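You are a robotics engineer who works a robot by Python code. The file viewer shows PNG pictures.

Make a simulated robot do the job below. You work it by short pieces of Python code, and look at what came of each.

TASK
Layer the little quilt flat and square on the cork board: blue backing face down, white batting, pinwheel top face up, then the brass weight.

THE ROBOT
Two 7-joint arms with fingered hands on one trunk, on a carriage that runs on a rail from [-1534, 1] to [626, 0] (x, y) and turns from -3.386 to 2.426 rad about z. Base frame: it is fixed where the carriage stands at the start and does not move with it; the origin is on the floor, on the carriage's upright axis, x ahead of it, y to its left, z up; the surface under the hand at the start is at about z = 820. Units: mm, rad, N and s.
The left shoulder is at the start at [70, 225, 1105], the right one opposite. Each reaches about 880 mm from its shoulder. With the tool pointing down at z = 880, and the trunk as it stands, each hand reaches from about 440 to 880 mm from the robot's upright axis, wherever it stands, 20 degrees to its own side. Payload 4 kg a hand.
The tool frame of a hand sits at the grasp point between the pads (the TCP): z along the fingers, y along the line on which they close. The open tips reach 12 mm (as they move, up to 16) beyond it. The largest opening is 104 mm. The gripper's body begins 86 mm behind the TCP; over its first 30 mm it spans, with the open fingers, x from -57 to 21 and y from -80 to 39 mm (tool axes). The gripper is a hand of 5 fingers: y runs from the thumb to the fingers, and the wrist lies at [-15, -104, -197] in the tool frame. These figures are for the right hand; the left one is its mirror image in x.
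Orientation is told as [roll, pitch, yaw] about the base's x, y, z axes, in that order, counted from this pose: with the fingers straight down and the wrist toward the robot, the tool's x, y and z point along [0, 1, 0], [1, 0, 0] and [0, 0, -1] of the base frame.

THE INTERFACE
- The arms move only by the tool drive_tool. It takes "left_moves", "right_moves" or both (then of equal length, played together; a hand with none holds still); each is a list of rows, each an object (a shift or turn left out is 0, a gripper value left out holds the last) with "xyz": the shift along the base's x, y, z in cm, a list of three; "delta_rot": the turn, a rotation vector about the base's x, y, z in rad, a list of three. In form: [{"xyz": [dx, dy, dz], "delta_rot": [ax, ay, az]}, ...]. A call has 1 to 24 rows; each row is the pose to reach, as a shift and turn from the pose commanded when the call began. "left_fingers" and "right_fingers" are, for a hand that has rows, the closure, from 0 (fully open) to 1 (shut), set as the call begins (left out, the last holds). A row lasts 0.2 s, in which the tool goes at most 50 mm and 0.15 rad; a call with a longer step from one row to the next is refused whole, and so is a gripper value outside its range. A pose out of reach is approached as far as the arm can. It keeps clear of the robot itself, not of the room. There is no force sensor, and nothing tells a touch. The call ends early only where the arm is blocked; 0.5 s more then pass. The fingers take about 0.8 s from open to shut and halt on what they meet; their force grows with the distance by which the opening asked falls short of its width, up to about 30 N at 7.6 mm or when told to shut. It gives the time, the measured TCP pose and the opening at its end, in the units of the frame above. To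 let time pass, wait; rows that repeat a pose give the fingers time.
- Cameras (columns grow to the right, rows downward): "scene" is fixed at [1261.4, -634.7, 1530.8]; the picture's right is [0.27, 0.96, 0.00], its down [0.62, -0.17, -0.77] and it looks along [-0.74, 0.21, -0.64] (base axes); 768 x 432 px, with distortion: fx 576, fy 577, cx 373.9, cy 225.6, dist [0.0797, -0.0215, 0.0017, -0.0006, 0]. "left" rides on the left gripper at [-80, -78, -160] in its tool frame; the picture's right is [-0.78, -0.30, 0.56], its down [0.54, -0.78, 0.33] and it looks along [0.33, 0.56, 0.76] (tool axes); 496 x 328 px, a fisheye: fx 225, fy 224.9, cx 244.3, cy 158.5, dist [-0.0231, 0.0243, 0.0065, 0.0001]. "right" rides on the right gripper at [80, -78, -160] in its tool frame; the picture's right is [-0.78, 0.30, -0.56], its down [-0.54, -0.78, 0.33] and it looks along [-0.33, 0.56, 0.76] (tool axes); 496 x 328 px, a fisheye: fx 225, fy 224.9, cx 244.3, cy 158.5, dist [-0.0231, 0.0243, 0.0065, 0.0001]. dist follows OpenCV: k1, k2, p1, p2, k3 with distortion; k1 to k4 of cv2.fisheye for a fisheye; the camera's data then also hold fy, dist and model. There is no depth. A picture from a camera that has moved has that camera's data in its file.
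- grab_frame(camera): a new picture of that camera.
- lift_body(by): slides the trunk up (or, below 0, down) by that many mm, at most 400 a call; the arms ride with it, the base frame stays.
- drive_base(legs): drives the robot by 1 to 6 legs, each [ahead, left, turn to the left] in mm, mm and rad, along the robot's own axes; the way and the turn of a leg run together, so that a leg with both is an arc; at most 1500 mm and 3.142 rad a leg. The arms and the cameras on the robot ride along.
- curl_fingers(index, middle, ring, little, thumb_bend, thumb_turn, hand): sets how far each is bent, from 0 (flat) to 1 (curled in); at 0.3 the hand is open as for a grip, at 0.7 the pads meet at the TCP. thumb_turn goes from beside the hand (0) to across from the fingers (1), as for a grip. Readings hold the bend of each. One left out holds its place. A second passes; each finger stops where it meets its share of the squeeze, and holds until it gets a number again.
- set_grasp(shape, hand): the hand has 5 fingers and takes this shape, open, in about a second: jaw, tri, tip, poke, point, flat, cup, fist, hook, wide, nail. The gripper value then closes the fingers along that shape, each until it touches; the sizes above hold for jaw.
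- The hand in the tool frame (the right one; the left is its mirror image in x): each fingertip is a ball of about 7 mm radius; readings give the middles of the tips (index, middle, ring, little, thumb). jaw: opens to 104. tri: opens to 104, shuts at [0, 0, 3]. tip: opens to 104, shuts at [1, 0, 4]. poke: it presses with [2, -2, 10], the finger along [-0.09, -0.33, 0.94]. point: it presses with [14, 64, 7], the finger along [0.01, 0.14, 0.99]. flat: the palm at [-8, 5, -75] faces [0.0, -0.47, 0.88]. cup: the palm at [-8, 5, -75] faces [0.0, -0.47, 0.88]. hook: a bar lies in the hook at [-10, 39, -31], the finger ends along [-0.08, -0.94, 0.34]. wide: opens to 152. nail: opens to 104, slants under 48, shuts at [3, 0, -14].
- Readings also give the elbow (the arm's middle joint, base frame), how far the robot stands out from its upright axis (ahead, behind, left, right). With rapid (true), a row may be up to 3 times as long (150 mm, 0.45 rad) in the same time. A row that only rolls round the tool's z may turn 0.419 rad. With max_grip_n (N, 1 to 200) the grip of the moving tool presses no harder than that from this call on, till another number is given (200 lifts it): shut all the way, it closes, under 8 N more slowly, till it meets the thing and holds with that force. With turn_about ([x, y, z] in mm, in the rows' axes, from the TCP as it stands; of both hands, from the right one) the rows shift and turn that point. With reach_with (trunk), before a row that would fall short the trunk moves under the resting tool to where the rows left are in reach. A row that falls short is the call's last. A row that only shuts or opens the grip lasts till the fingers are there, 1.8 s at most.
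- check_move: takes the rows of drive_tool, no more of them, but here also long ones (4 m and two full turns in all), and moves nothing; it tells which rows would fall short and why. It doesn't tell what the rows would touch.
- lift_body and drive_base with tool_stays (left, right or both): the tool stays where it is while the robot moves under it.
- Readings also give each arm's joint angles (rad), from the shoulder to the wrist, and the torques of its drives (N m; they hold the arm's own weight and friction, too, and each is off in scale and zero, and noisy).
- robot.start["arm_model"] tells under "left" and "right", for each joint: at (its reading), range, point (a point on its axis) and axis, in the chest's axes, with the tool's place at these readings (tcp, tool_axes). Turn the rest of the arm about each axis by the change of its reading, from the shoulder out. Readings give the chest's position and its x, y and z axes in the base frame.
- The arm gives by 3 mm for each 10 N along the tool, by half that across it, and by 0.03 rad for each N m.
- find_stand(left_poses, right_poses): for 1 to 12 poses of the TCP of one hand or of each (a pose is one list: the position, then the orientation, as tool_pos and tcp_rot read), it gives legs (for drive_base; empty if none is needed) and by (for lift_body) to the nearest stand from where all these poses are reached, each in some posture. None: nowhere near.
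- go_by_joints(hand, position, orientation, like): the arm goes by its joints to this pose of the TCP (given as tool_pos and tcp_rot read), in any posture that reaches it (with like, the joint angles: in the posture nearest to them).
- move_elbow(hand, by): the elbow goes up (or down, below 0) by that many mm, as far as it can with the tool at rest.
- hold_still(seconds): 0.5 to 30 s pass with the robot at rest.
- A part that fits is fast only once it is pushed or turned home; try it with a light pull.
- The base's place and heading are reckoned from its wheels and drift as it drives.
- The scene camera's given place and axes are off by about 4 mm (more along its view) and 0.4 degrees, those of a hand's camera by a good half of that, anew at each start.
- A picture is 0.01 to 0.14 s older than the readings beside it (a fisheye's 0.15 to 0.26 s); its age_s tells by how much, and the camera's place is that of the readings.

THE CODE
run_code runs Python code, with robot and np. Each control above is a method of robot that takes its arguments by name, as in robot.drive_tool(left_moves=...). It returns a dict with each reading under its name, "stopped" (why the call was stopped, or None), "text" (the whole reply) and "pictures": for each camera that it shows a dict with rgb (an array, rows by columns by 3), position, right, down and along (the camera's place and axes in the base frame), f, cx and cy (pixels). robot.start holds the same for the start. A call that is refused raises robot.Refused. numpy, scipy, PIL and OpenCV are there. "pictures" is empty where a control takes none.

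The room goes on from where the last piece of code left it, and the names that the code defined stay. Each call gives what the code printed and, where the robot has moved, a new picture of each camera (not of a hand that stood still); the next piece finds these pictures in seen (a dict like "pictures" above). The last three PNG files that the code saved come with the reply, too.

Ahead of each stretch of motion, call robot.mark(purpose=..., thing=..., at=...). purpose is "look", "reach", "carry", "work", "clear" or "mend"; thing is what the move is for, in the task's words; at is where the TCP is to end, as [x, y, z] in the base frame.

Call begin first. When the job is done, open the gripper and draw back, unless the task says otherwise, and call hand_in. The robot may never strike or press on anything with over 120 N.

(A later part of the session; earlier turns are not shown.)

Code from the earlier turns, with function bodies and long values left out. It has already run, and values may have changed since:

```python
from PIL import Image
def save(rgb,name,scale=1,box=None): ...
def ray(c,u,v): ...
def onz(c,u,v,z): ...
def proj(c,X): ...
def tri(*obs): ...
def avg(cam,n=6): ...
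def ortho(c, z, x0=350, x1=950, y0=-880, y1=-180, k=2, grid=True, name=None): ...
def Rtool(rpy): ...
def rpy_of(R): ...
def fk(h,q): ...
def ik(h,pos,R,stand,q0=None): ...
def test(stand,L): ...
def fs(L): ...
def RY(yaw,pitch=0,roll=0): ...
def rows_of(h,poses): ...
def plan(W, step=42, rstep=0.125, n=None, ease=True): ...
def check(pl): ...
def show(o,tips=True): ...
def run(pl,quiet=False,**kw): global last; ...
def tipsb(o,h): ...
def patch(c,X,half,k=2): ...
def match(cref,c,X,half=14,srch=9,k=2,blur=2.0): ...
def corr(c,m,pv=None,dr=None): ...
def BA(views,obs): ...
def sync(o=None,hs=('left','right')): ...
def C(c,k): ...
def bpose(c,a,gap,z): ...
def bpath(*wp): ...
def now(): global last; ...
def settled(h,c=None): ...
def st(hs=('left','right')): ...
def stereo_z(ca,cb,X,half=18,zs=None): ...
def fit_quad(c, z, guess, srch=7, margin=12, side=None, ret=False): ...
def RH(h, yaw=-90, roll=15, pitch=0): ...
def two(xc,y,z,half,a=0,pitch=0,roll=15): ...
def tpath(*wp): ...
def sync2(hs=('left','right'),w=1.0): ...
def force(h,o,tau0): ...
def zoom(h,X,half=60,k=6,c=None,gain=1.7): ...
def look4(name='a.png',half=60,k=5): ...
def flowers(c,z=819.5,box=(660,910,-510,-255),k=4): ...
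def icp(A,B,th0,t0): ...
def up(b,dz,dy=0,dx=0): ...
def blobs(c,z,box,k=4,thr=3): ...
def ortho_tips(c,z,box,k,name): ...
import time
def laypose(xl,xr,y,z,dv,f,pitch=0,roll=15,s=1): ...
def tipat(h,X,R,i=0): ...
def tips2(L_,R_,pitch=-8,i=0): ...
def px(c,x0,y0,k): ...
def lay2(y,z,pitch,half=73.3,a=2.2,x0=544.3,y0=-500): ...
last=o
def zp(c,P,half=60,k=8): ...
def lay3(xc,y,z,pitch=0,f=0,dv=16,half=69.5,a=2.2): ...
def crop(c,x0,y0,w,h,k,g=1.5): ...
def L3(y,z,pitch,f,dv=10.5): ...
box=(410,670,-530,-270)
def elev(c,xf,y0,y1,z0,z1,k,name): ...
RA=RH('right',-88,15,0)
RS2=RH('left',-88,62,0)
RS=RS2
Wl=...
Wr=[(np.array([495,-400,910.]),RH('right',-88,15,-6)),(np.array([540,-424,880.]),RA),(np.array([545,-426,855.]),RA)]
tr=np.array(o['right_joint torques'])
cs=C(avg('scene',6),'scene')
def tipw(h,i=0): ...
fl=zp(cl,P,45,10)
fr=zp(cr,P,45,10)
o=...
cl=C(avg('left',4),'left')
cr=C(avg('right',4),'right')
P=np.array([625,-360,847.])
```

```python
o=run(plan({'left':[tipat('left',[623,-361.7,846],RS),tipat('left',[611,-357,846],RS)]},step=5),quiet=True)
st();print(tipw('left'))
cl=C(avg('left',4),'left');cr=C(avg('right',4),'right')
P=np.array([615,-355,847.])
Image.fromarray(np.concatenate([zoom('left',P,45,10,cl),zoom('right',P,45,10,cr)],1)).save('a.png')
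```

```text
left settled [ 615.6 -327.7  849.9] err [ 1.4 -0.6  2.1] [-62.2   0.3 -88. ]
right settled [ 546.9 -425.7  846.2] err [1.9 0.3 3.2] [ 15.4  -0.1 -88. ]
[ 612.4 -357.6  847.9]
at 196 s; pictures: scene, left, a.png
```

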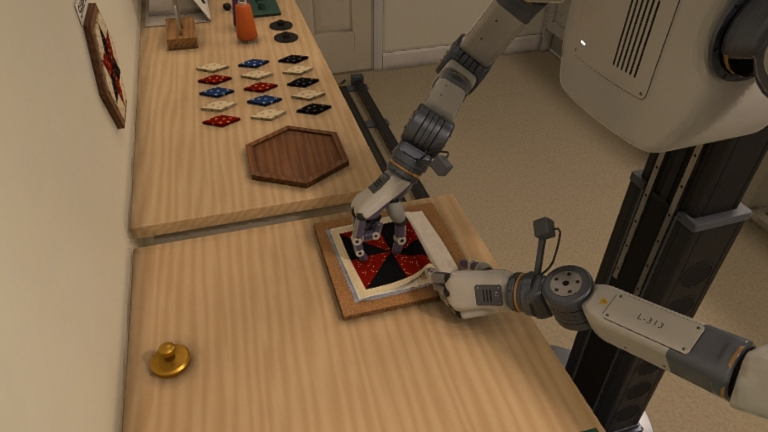

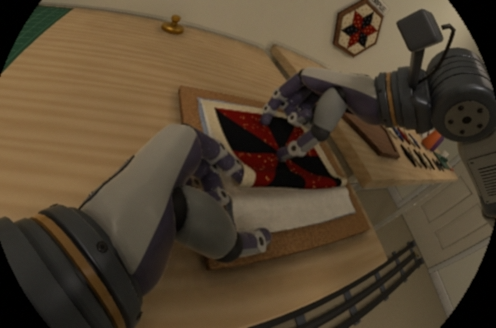

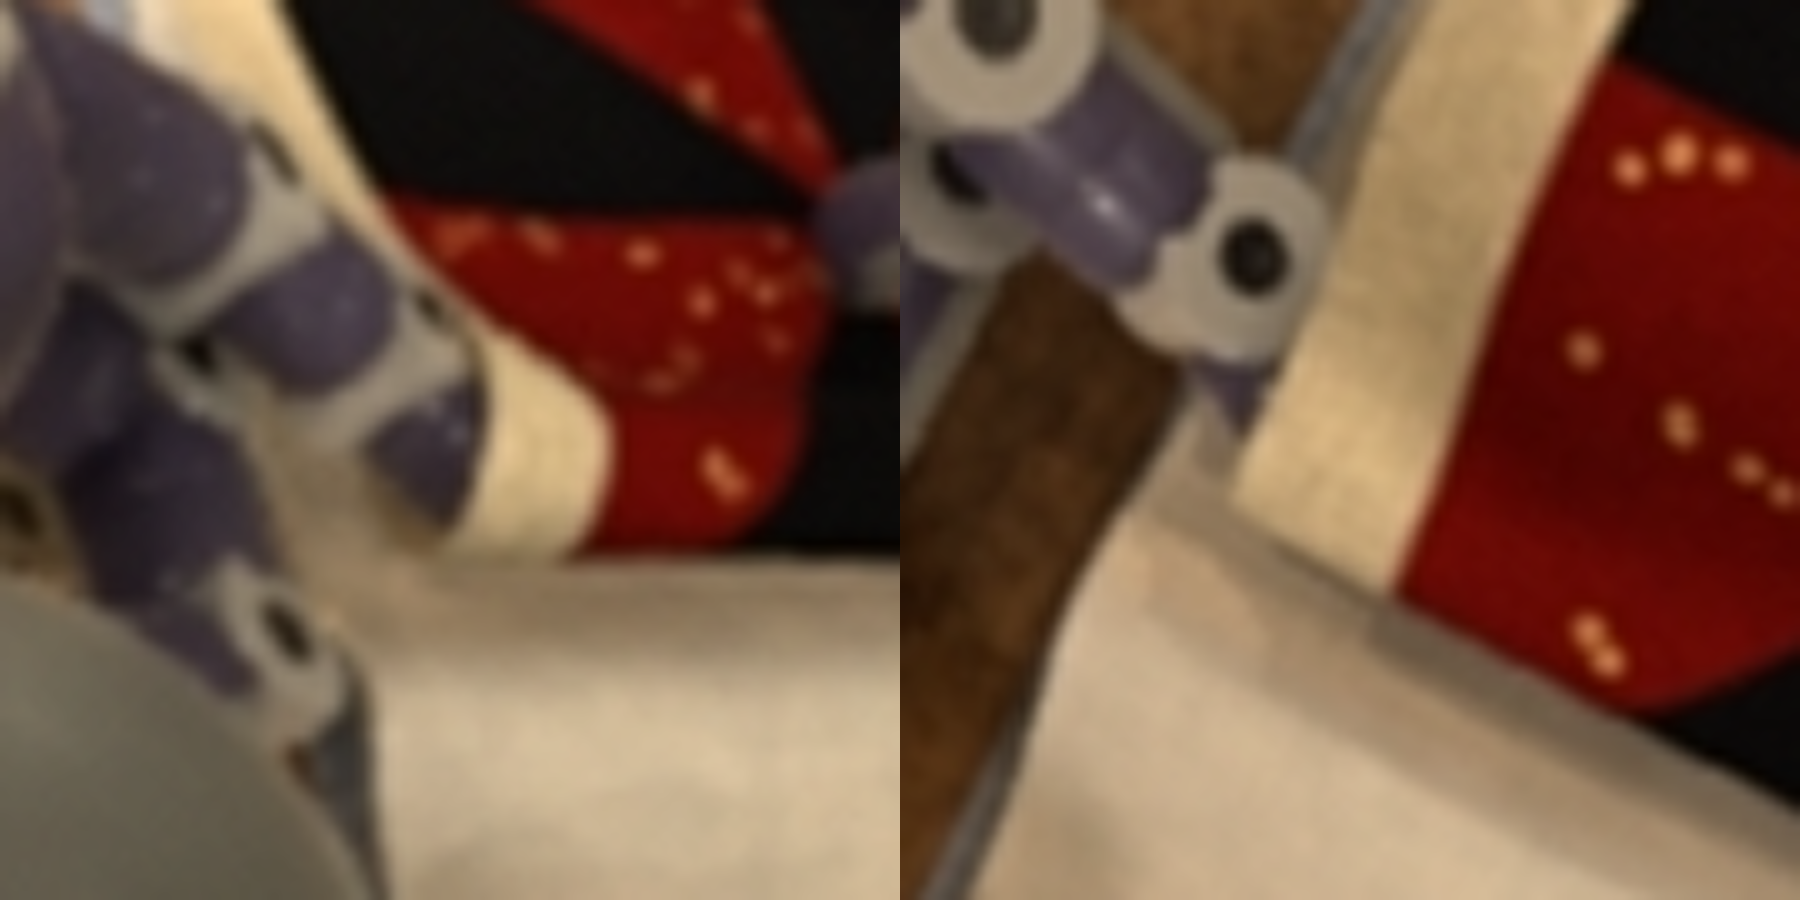

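```python
robot.mark(purpose='mend',thing='pinwheel top',at=[605,-292,857])
o=run(plan({'left':[tipat('left',[607,-343,851],RS),tipat('left',[602,-322,856],RS)]},step=8),quiet=True)
st();print(tipw('left'))
cl=C(avg('left',4),'left');cr=C(avg('right',4),'right');cs=C(avg('scene',4),'scene')
P=np.array([580,-335,847.])
Image.fromarray(np.concatenate([zoom('left',P,75,6,cl),zoom('right',P,75,6,cr)],1)).save('a.png')
ortho_tips(cs,837,box,4,'b.png')
```

```text
left settled [ 605.8 -290.5  858.9] err [0.6 1.6 1.1] [-62.2   0.4 -88.1]
right settled [ 545.4 -428.   846.4] err [ 0.4 -2.   3.4] [ 15.4  -0.3 -88.1]
[ 602.5 -320.4  856.9]
at 198 s; pictures: scene, left, a.png, b.png
```

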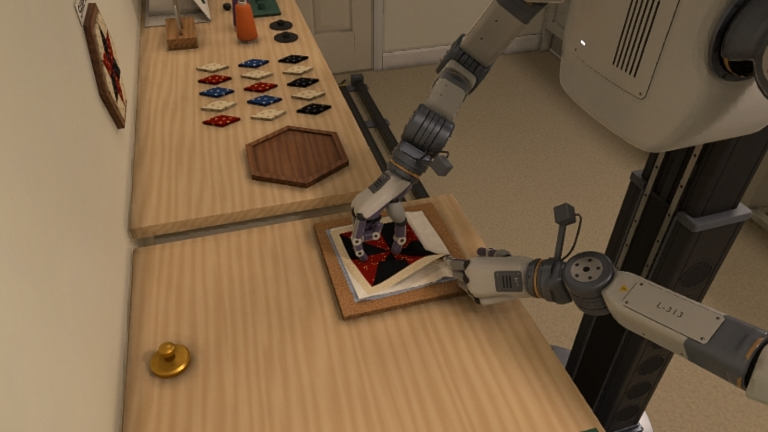

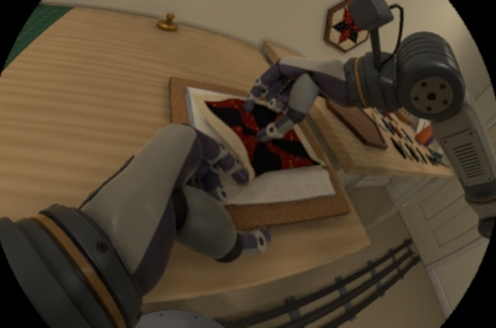

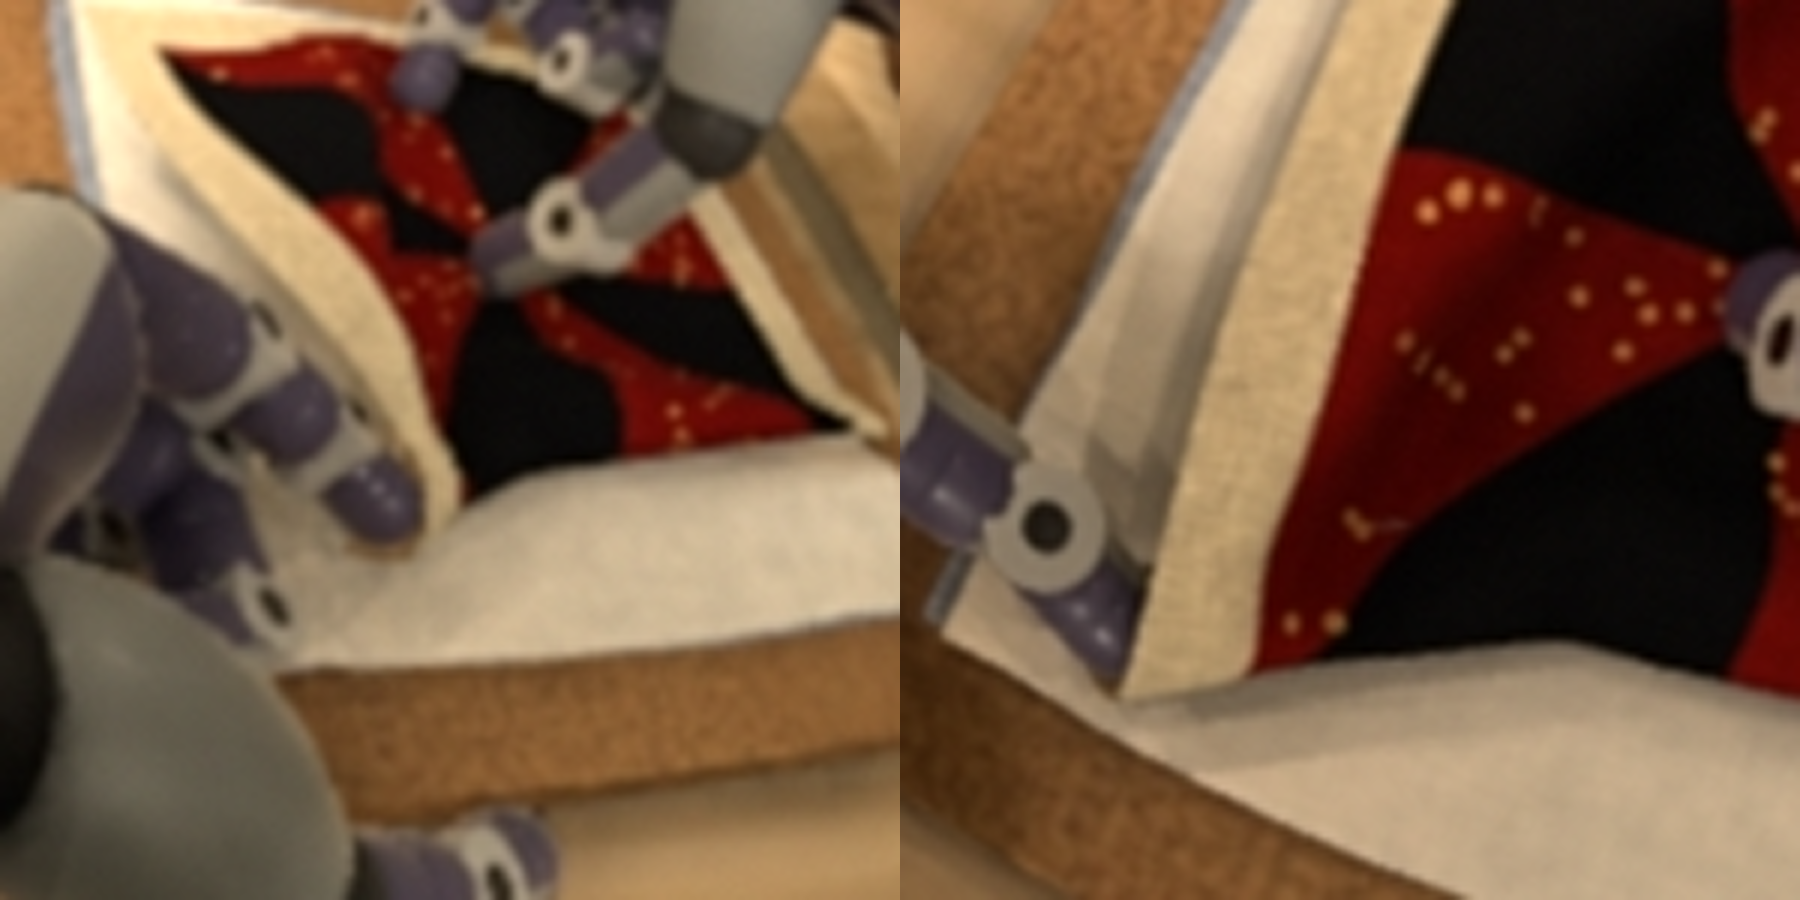

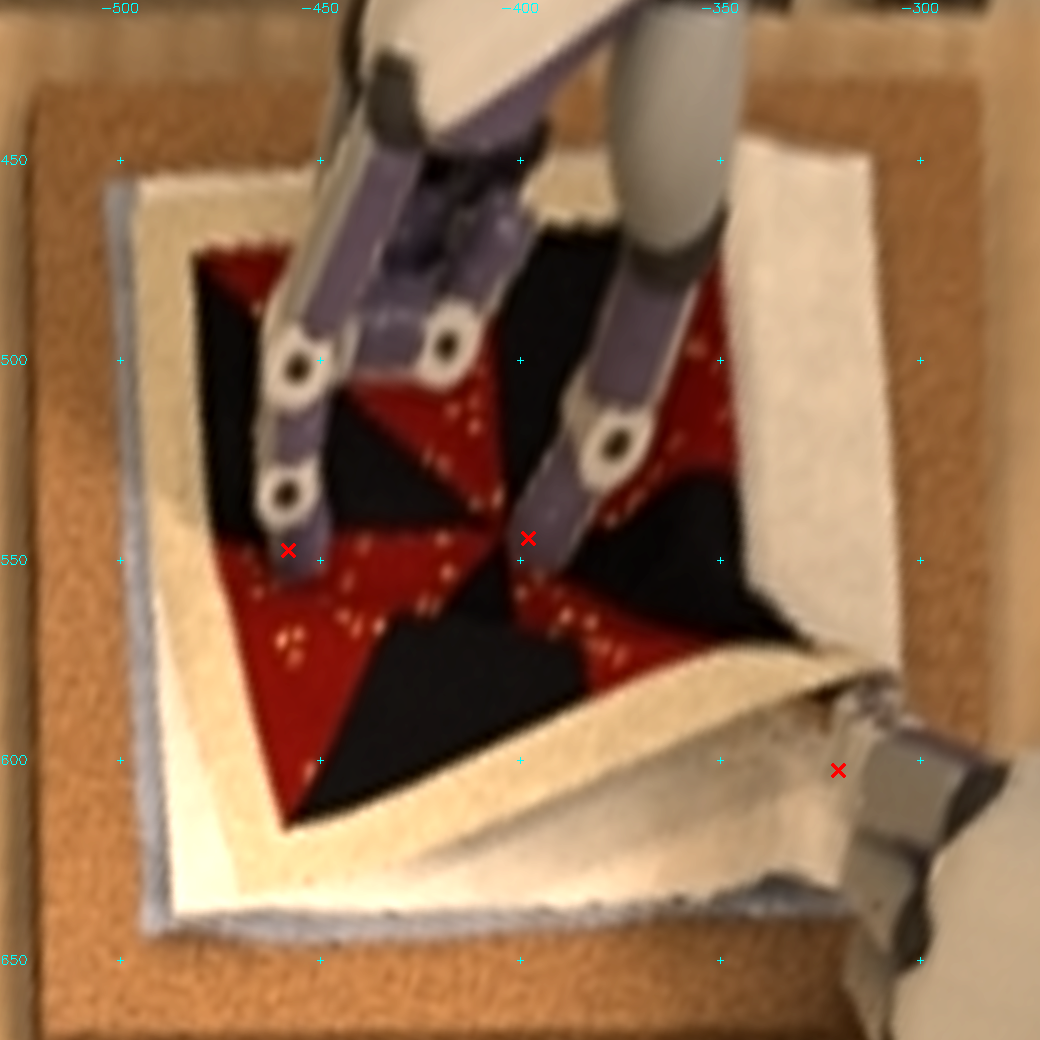

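```python
robot.mark(purpose='mend',thing='pinwheel top',at=[612,-357,885])
o=run(plan({'left':[tipat('left',[611,-338,853],RS),tipat('left',[624,-354,850],RS),tipat('left',[648,-364,853],RS)]},step=11),quiet=True)
RL=RH('left',-88,15,0)
o=run(plan({'left':[tipat('left',[648,-372,882],RH('left',-88,45,0)),(np.array([615,-357,892.]),RL)],
            'right':[(np.array([541,-422,878.]),RA),(np.array([470,-357,892.]),RA)]},step=22,rstep=.11),quiet=True)
time.sleep(.3)
cs=C(avg('scene',6),'scene');cl=C(avg('left',6),'left');cr=C(avg('right',6),'right')
ortho_tips(cs,837,box,4,'a.png');ortho_tips(cl,845,box,4,'b.png');ortho_tips(cr,845,box,4,'c.png')
st()
```

```text
left settled [ 616.6 -356.2  893.5] err [1.6 0.8 1.5] [-15.1   0.2 -88. ]
right settled [ 470.6 -357.8  891.4] err [ 0.6 -0.8 -0.6] [ 15.3   0.1 -88. ]
at 202 s; pictures: scene, right, left, a.png, b.png, c.png
```

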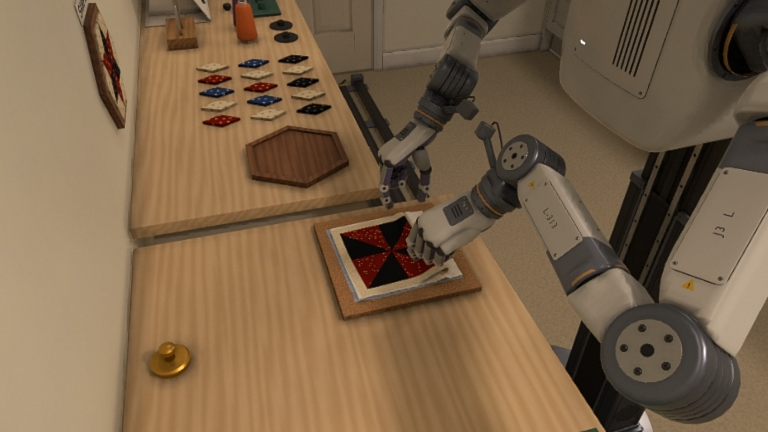

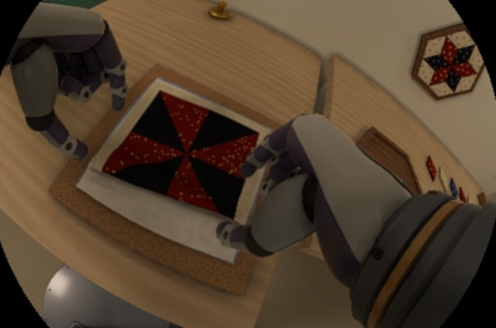

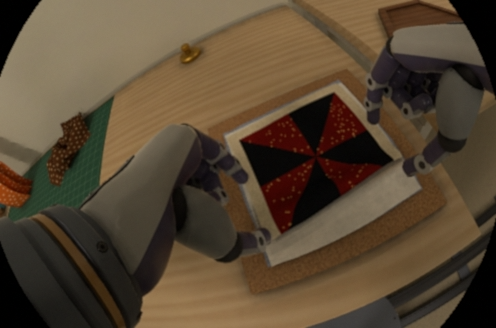

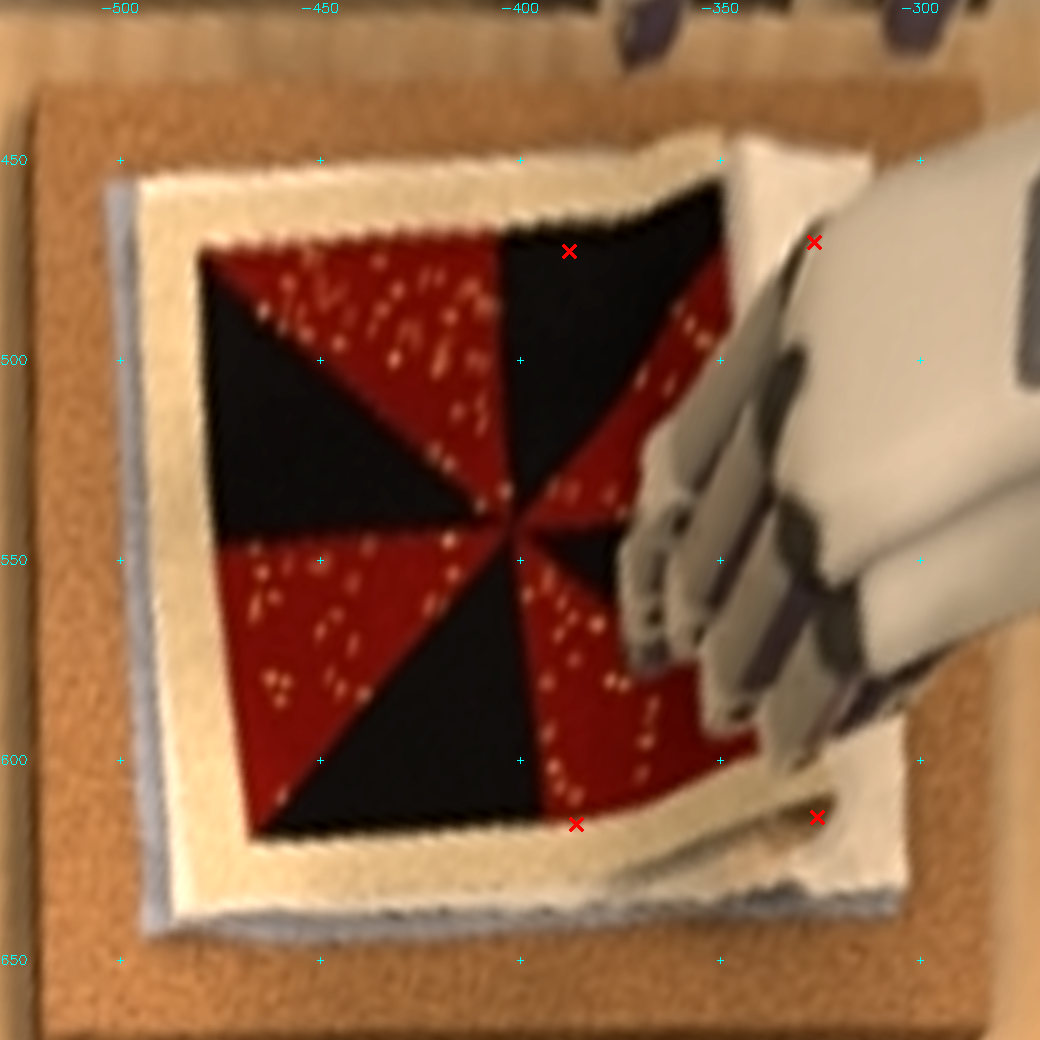

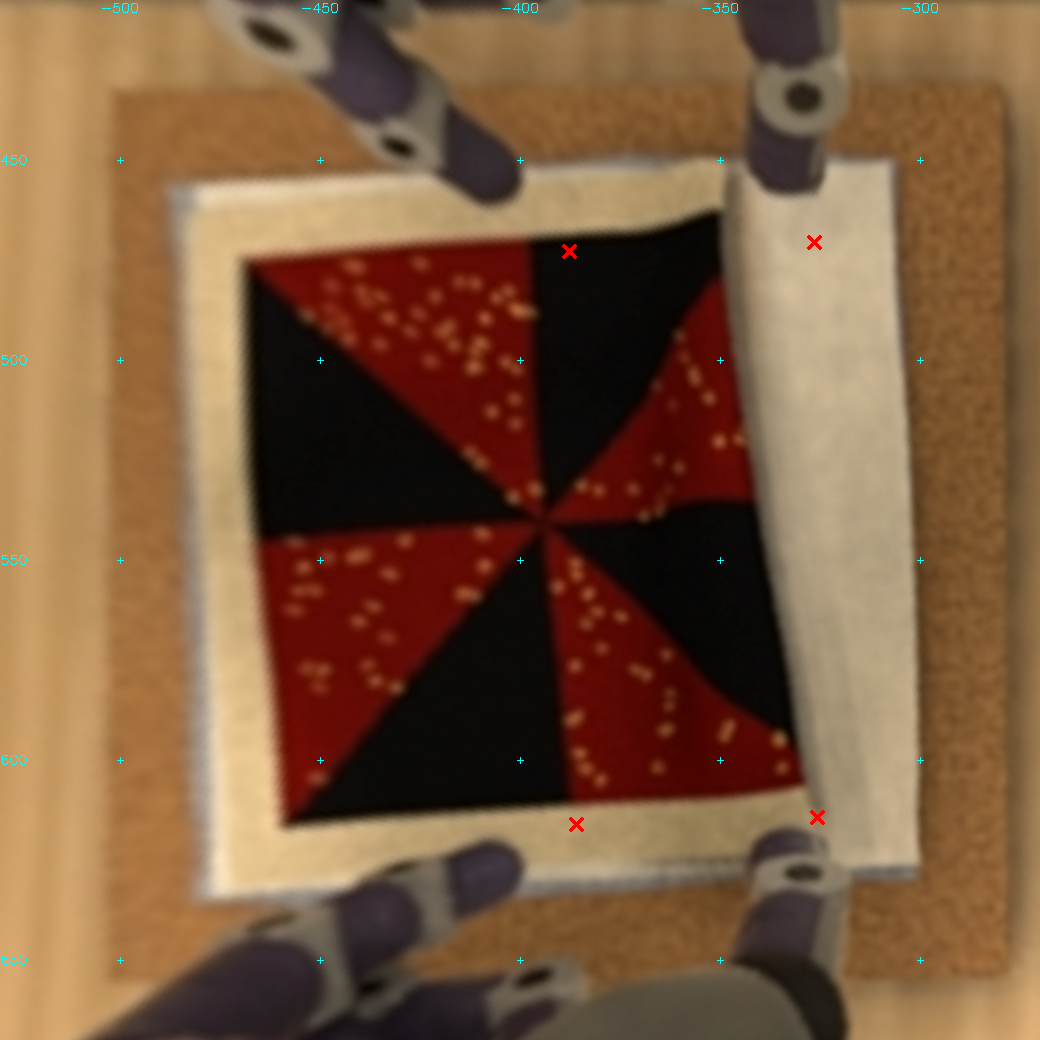

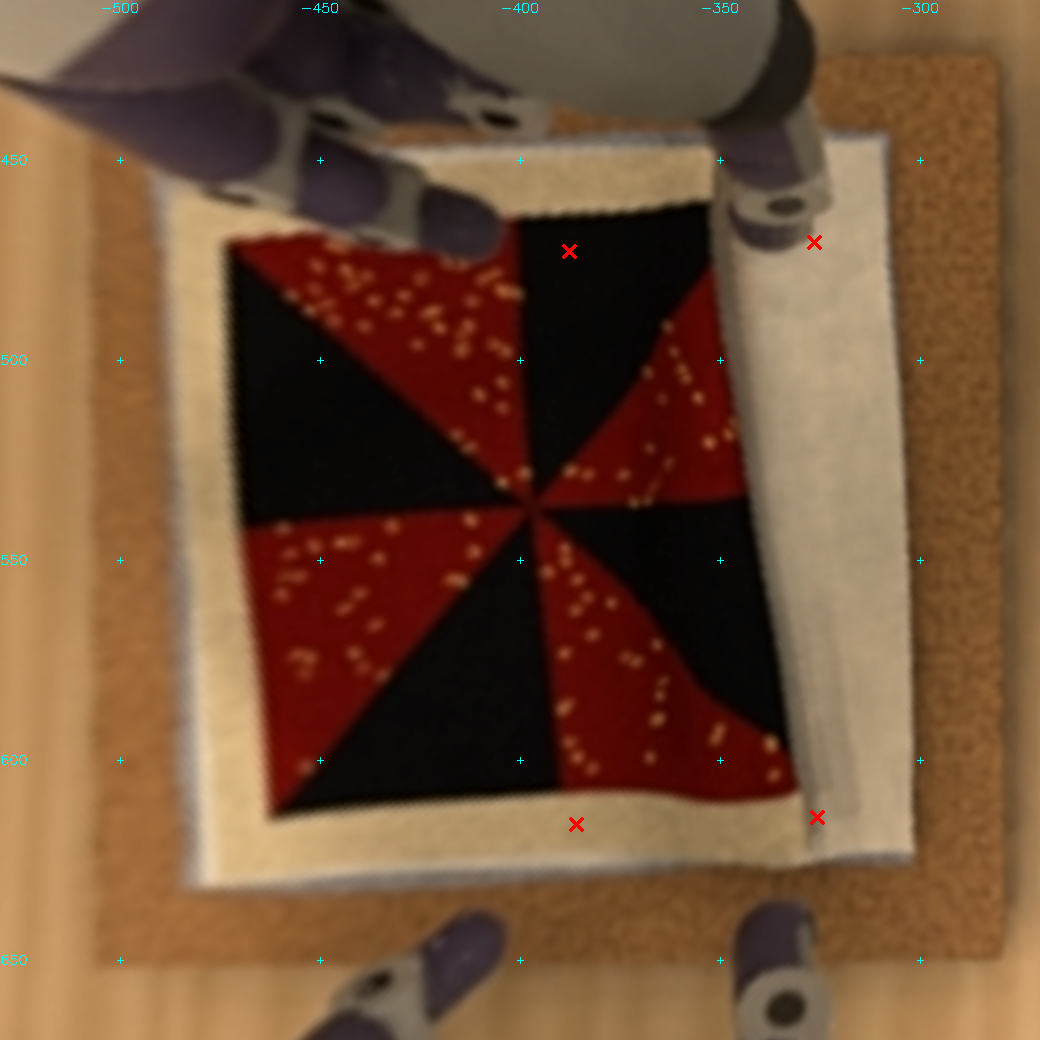

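```python
cs=C(avg('scene',12),'scene');cl=C(avg('left',10),'left');cr=C(avg('right',10),'right')
bx=(430,640,-400,-295)
A=ortho(cl,845,*bx,6);B=ortho(cr,845,*bx,6)
Image.fromarray((np.concatenate([A,B],1)*1.5).clip(0,255).astype(np.uint8)).save('a.png')
Image.fromarray(crop(cs,380,195,70,50,16,1.3)).save('b.png')
elev(cs,lambda y:622+0*y,-400,-290,820,875,10,'c.png')
```

```text
at 202 s; pictures: a.png, b.png, c.png
```

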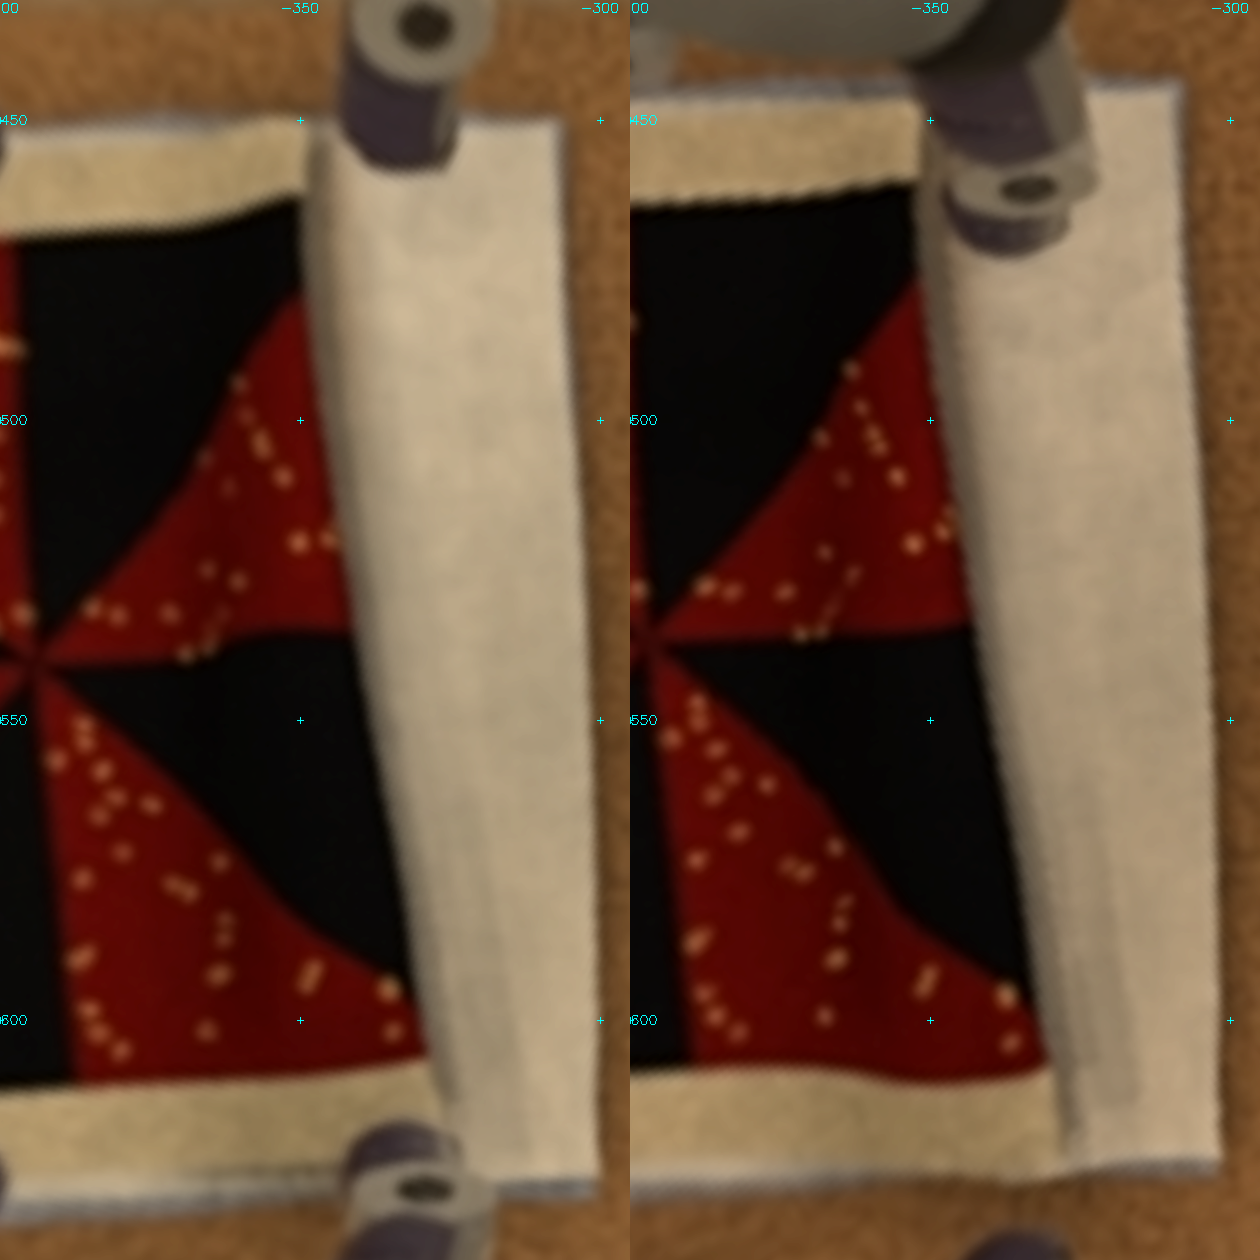

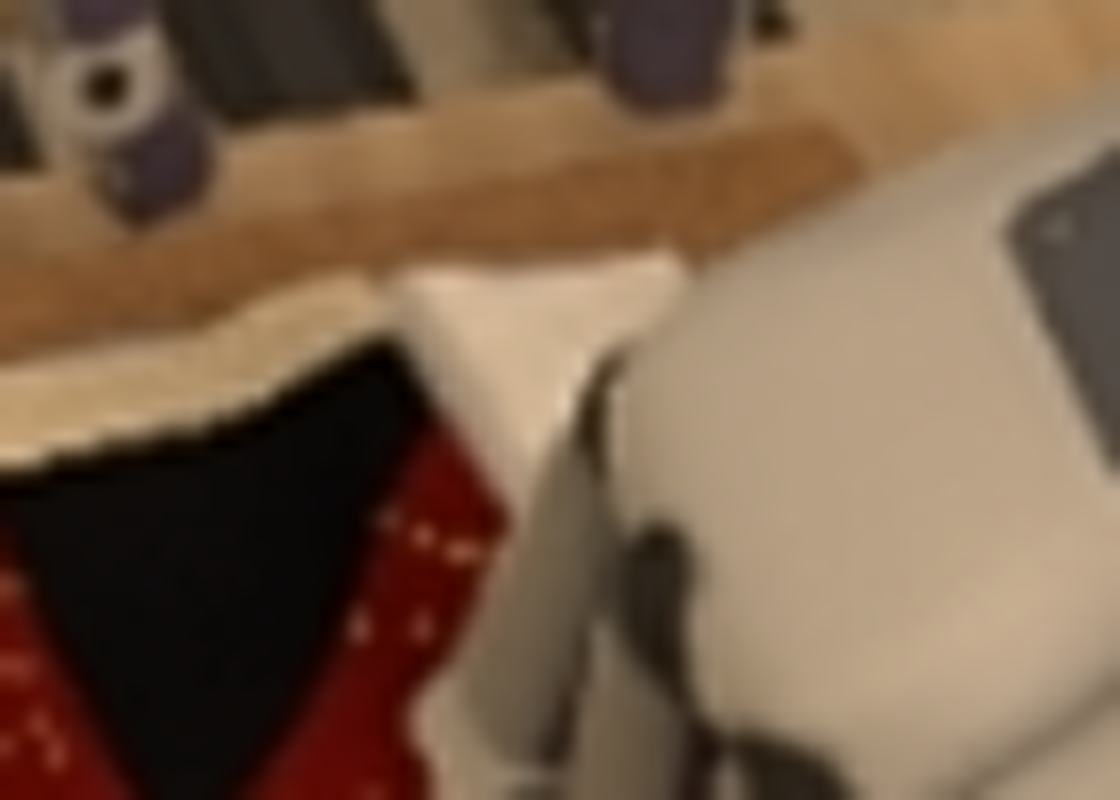

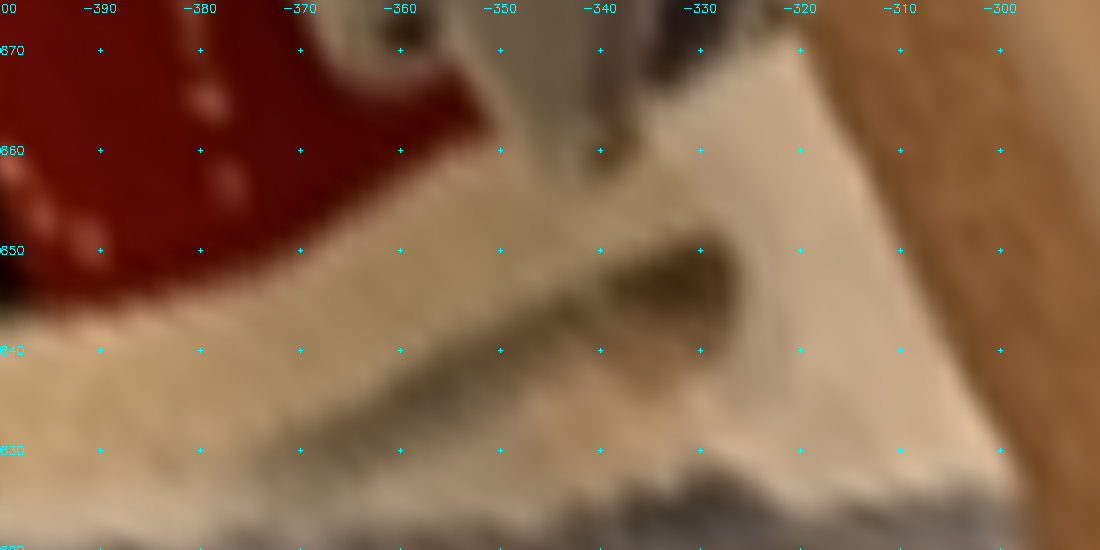

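```python
def tri2(a,b,z=845,bx=bx,k=6,off=630):
    Xa=np.array([bx[0]+a[1]/k,bx[2]+a[0]/k,z]);Xb=np.array([bx[0]+b[1]/k,bx[2]+(b[0]-off)/k,z])
    return tri((cl,*proj(cl,Xa)[0]),(cr,*proj(cr,Xb)[0]))
for n,a,b in [('ctr',(38,665),(652,643)),('d1',(237,383),(851,369)),('d2',(261,443),(876,440)),('d3',(283,478),(897,476)),('d4',(299,543),(913,543)),('d5',(329,538),(943,531)),('d6',(204,459),(821,437)),('d7',(229,487),(843,478)),('d8',(238,580),(853,573)),('d9',(207,569),(825,552)),
   ('bord front',(298,196),(912,183)),('bord flat',(15,238),(632,207)),('rb front',(300,293),(918,285)),('mid front',(352,632),(970,625)),('L1',(389,988),(1007,995)),('L2',(393,1031),(1011,1043)),('L3',(311,977),(927,981)),('L4',(218,975),(836,959)),('L5',(90,1010),(706,993)),('Lfront',(428,1058),(1047,1063)),('whiteNR',(558,122),(1175,85)),('whiteNL',(597,1165),(1220,1157))]:
    print(n,tri2(a,b))
```

```text
ctr (array([ 538.9, -400.5,  834.4]), [1.3, 1.3])
d1 (array([ 491.4, -364. ,  839.2]), [1.3, 1.3])
d2 (array([ 503.4, -357.9,  844.5]), [1.2, 1.2])
d3 (array([ 509.4, -354.2,  845. ]), [1.3, 1.3])
d4 (array([ 520.5, -351.2,  845.8]), [1.3, 1.3])
d5 (array([ 518.8, -347.3,  842.4]), [1.3, 1.3])
d6 (array([ 503. , -371.2,  834.6]), [1.1, 1.1])
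d7 (array([ 509.9, -364.5,  841.5]), [1.3, 1.3])
d8 (array([ 525.8, -362.6,  842.2]), [1.2, 1.2])
d9 (array([ 522.8, -369.6,  837. ]), [1.0, 1.0])
bord front (array([ 459.8, -353.3,  840. ]), [1.3, 1.3])
bord flat (array([ 462.2, -406.5,  830.2]), [1.2, 1.2])
rb front (array([ 477.3, -352. ,  841.9]), [1.0, 1.0])
mid front (array([ 534.6, -343.2,  842. ]), [1.0, 1.0])
L1 (array([ 594.4, -335.3,  848.4]), [0.9, 0.9])
L2 (array([ 601.2, -334.1,  850.7]), [0.9, 0.9])
L3 (array([ 592.6, -348.7,  847. ]), [1.1, 1.1])
L4 (array([ 593. , -367.8,  836.9]), [1.0, 1.0])
L5 (array([ 599.1, -390.3,  836.2]), [1.2, 1.2])
Lfront (array([ 606. , -329. ,  847.4]), [0.9, 0.9])
whiteNR (array([ 439.4, -310.5,  826. ]), [1.3, 1.3])
whiteNL (array([ 624.9, -301.5,  841.2]), [0.6, 0.6])
at 202 s; pictures: none, as the robot has not moved
```

```python
robot.mark(purpose='mend',thing='pinwheel top',at=[466,-360,849])
RP=RH('right',-86,15,-3)
o=run(plan({'right':[(np.array([466,-359.5,865.]),RP),(np.array([466,-359.5,848.5]),RP)]},step=10),quiet=True,right_fingers=.72)
print(force('right',o,tr),tipw('right'),tipw('right',4));st()
cl=C(avg('left',4),'left');cr=C(avg('right',4),'right');cs=C(avg('scene',6),'scene')
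P=np.array([466,-360,843.])
Image.fromarray(np.concatenate([zoom('left',P,36,12,cl),zoom('right',P,36,12,cr)],1)).save('a.png')
Image.fromarray(crop(cs,380,195,70,50,16,1.3)).save('b.png')
```

```text
(array([ 2.7, -1.9, -1. ]), array([-2.2,  2.6,  0.3, -0.3, -0. ,  0.5,  0.1])) [ 469.1 -381.4  842. ] [ 465.5 -337.5  844.8]
left settled [ 616.8 -356.4  893.5] err [1.8 0.6 1.5] [-15.2   0.2 -87.9]
right settled [ 466.4 -360.   847.3] err [ 0.4 -0.5 -1.2] [ 15.2   2.9 -86.3]
at 204 s; pictures: scene, right, a.png, b.png
```

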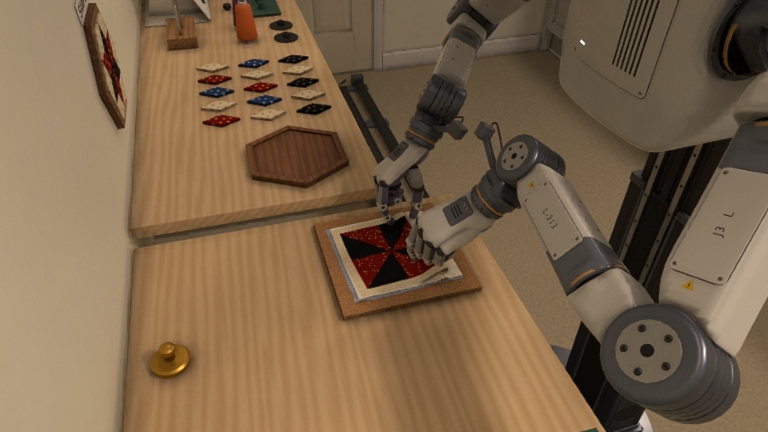

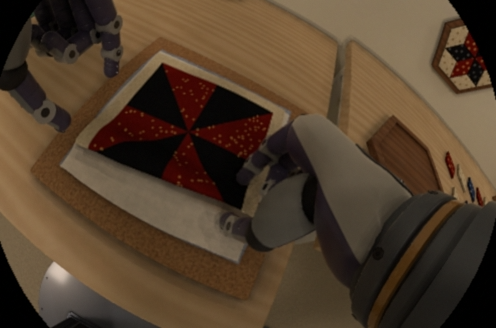

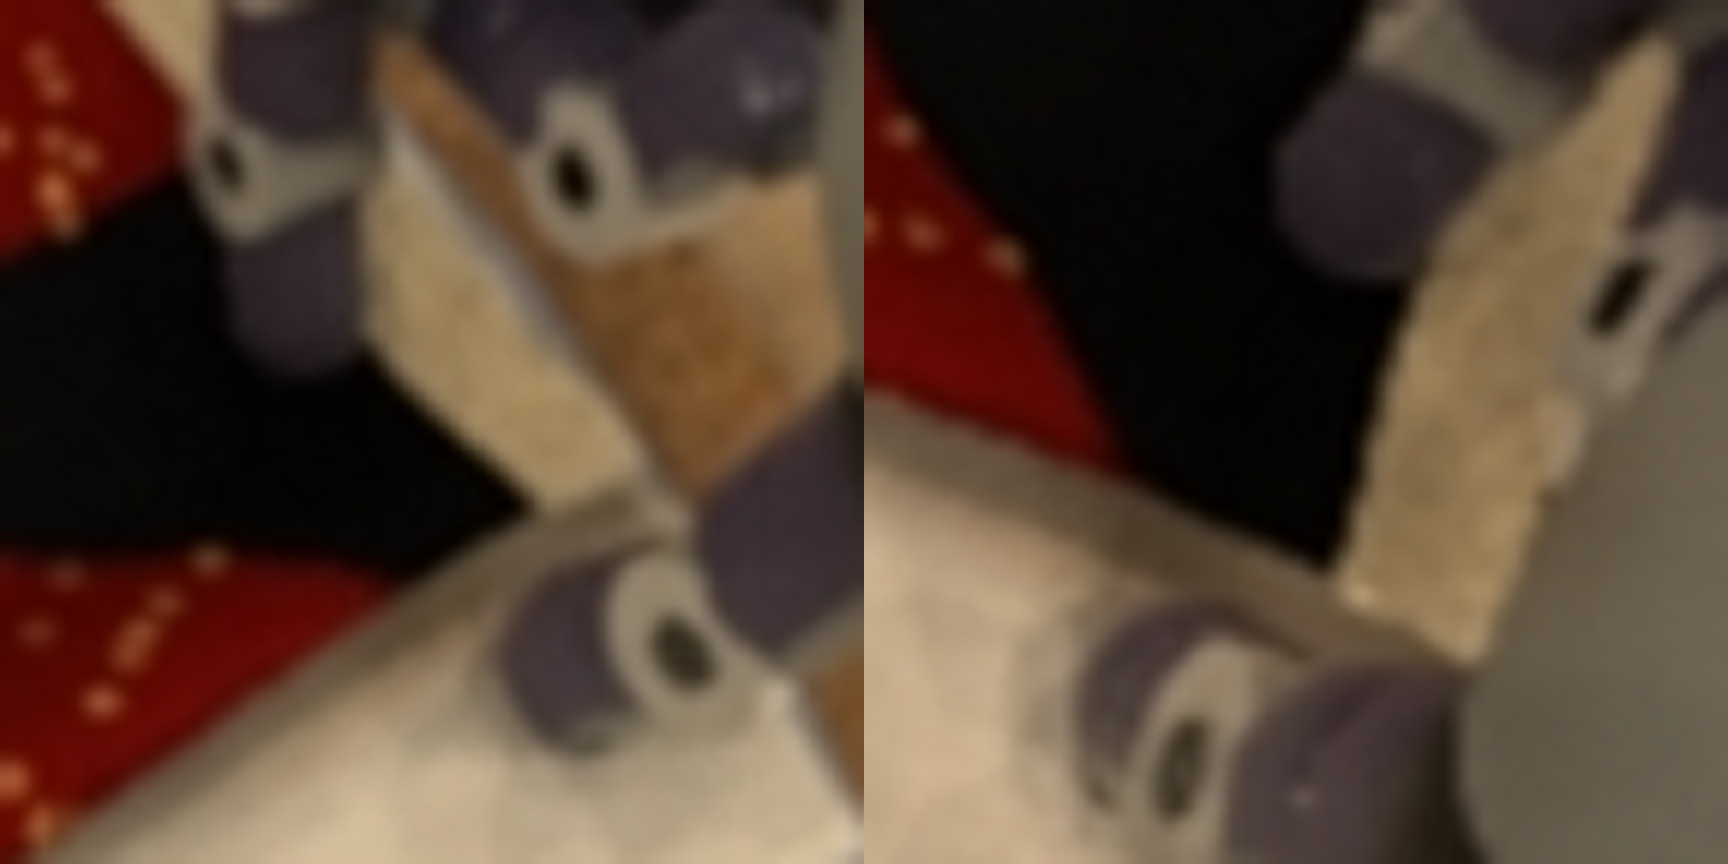

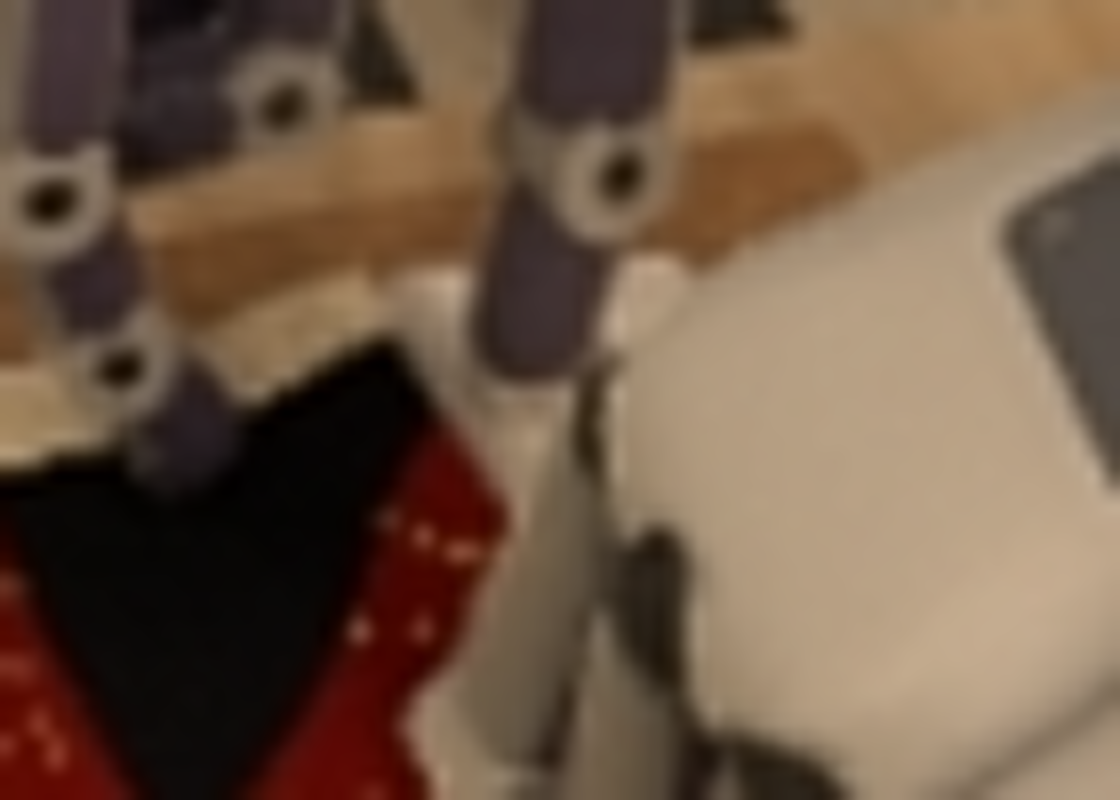

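```python
o=run({'right':[(np.array([466,-359.5,849.3]),RP)]*3},quiet=True,right_fingers=1,max_grip_n=7)
time.sleep(.3)
print(o['right_gripper_width'],o['right_fingertips'][0],o['right_fingertips'][4],force('right',o,tr),tipw('right'),tipw('right',4));st()
cl=C(avg('left',4),'left');cr=C(avg('right',4),'right');cs=C(avg('scene',6),'scene')
Image.fromarray(np.concatenate([zoom('left',P,36,12,cl),zoom('right',P,36,12,cr)],1)).save('a.png')
Image.fromarray(crop(cs,380,195,70,50,16,1.3)).save('b.png')
```

```text
0.0 [2.0, 5.8, 4.5] [-0.9, -9.7, 3.6] (array([ 4. , -3.1, -1.5]), array([-1. ,  3.2,  0.3, -0.5,  0.2,  0.5,  0.1])) [ 470.6 -364.3  846.6] [ 466.6 -349.1  847.6]
left settled [ 617.  -356.1  893.6] err [2.  0.9 1.6] [-15.2   0.1 -87.9]
right settled [ 467.  -358.9  851.2] err [1.  0.6 1.9] [ 15.1   2.9 -86.4]
at 207 s; pictures: scene, right, a.png, b.png
```

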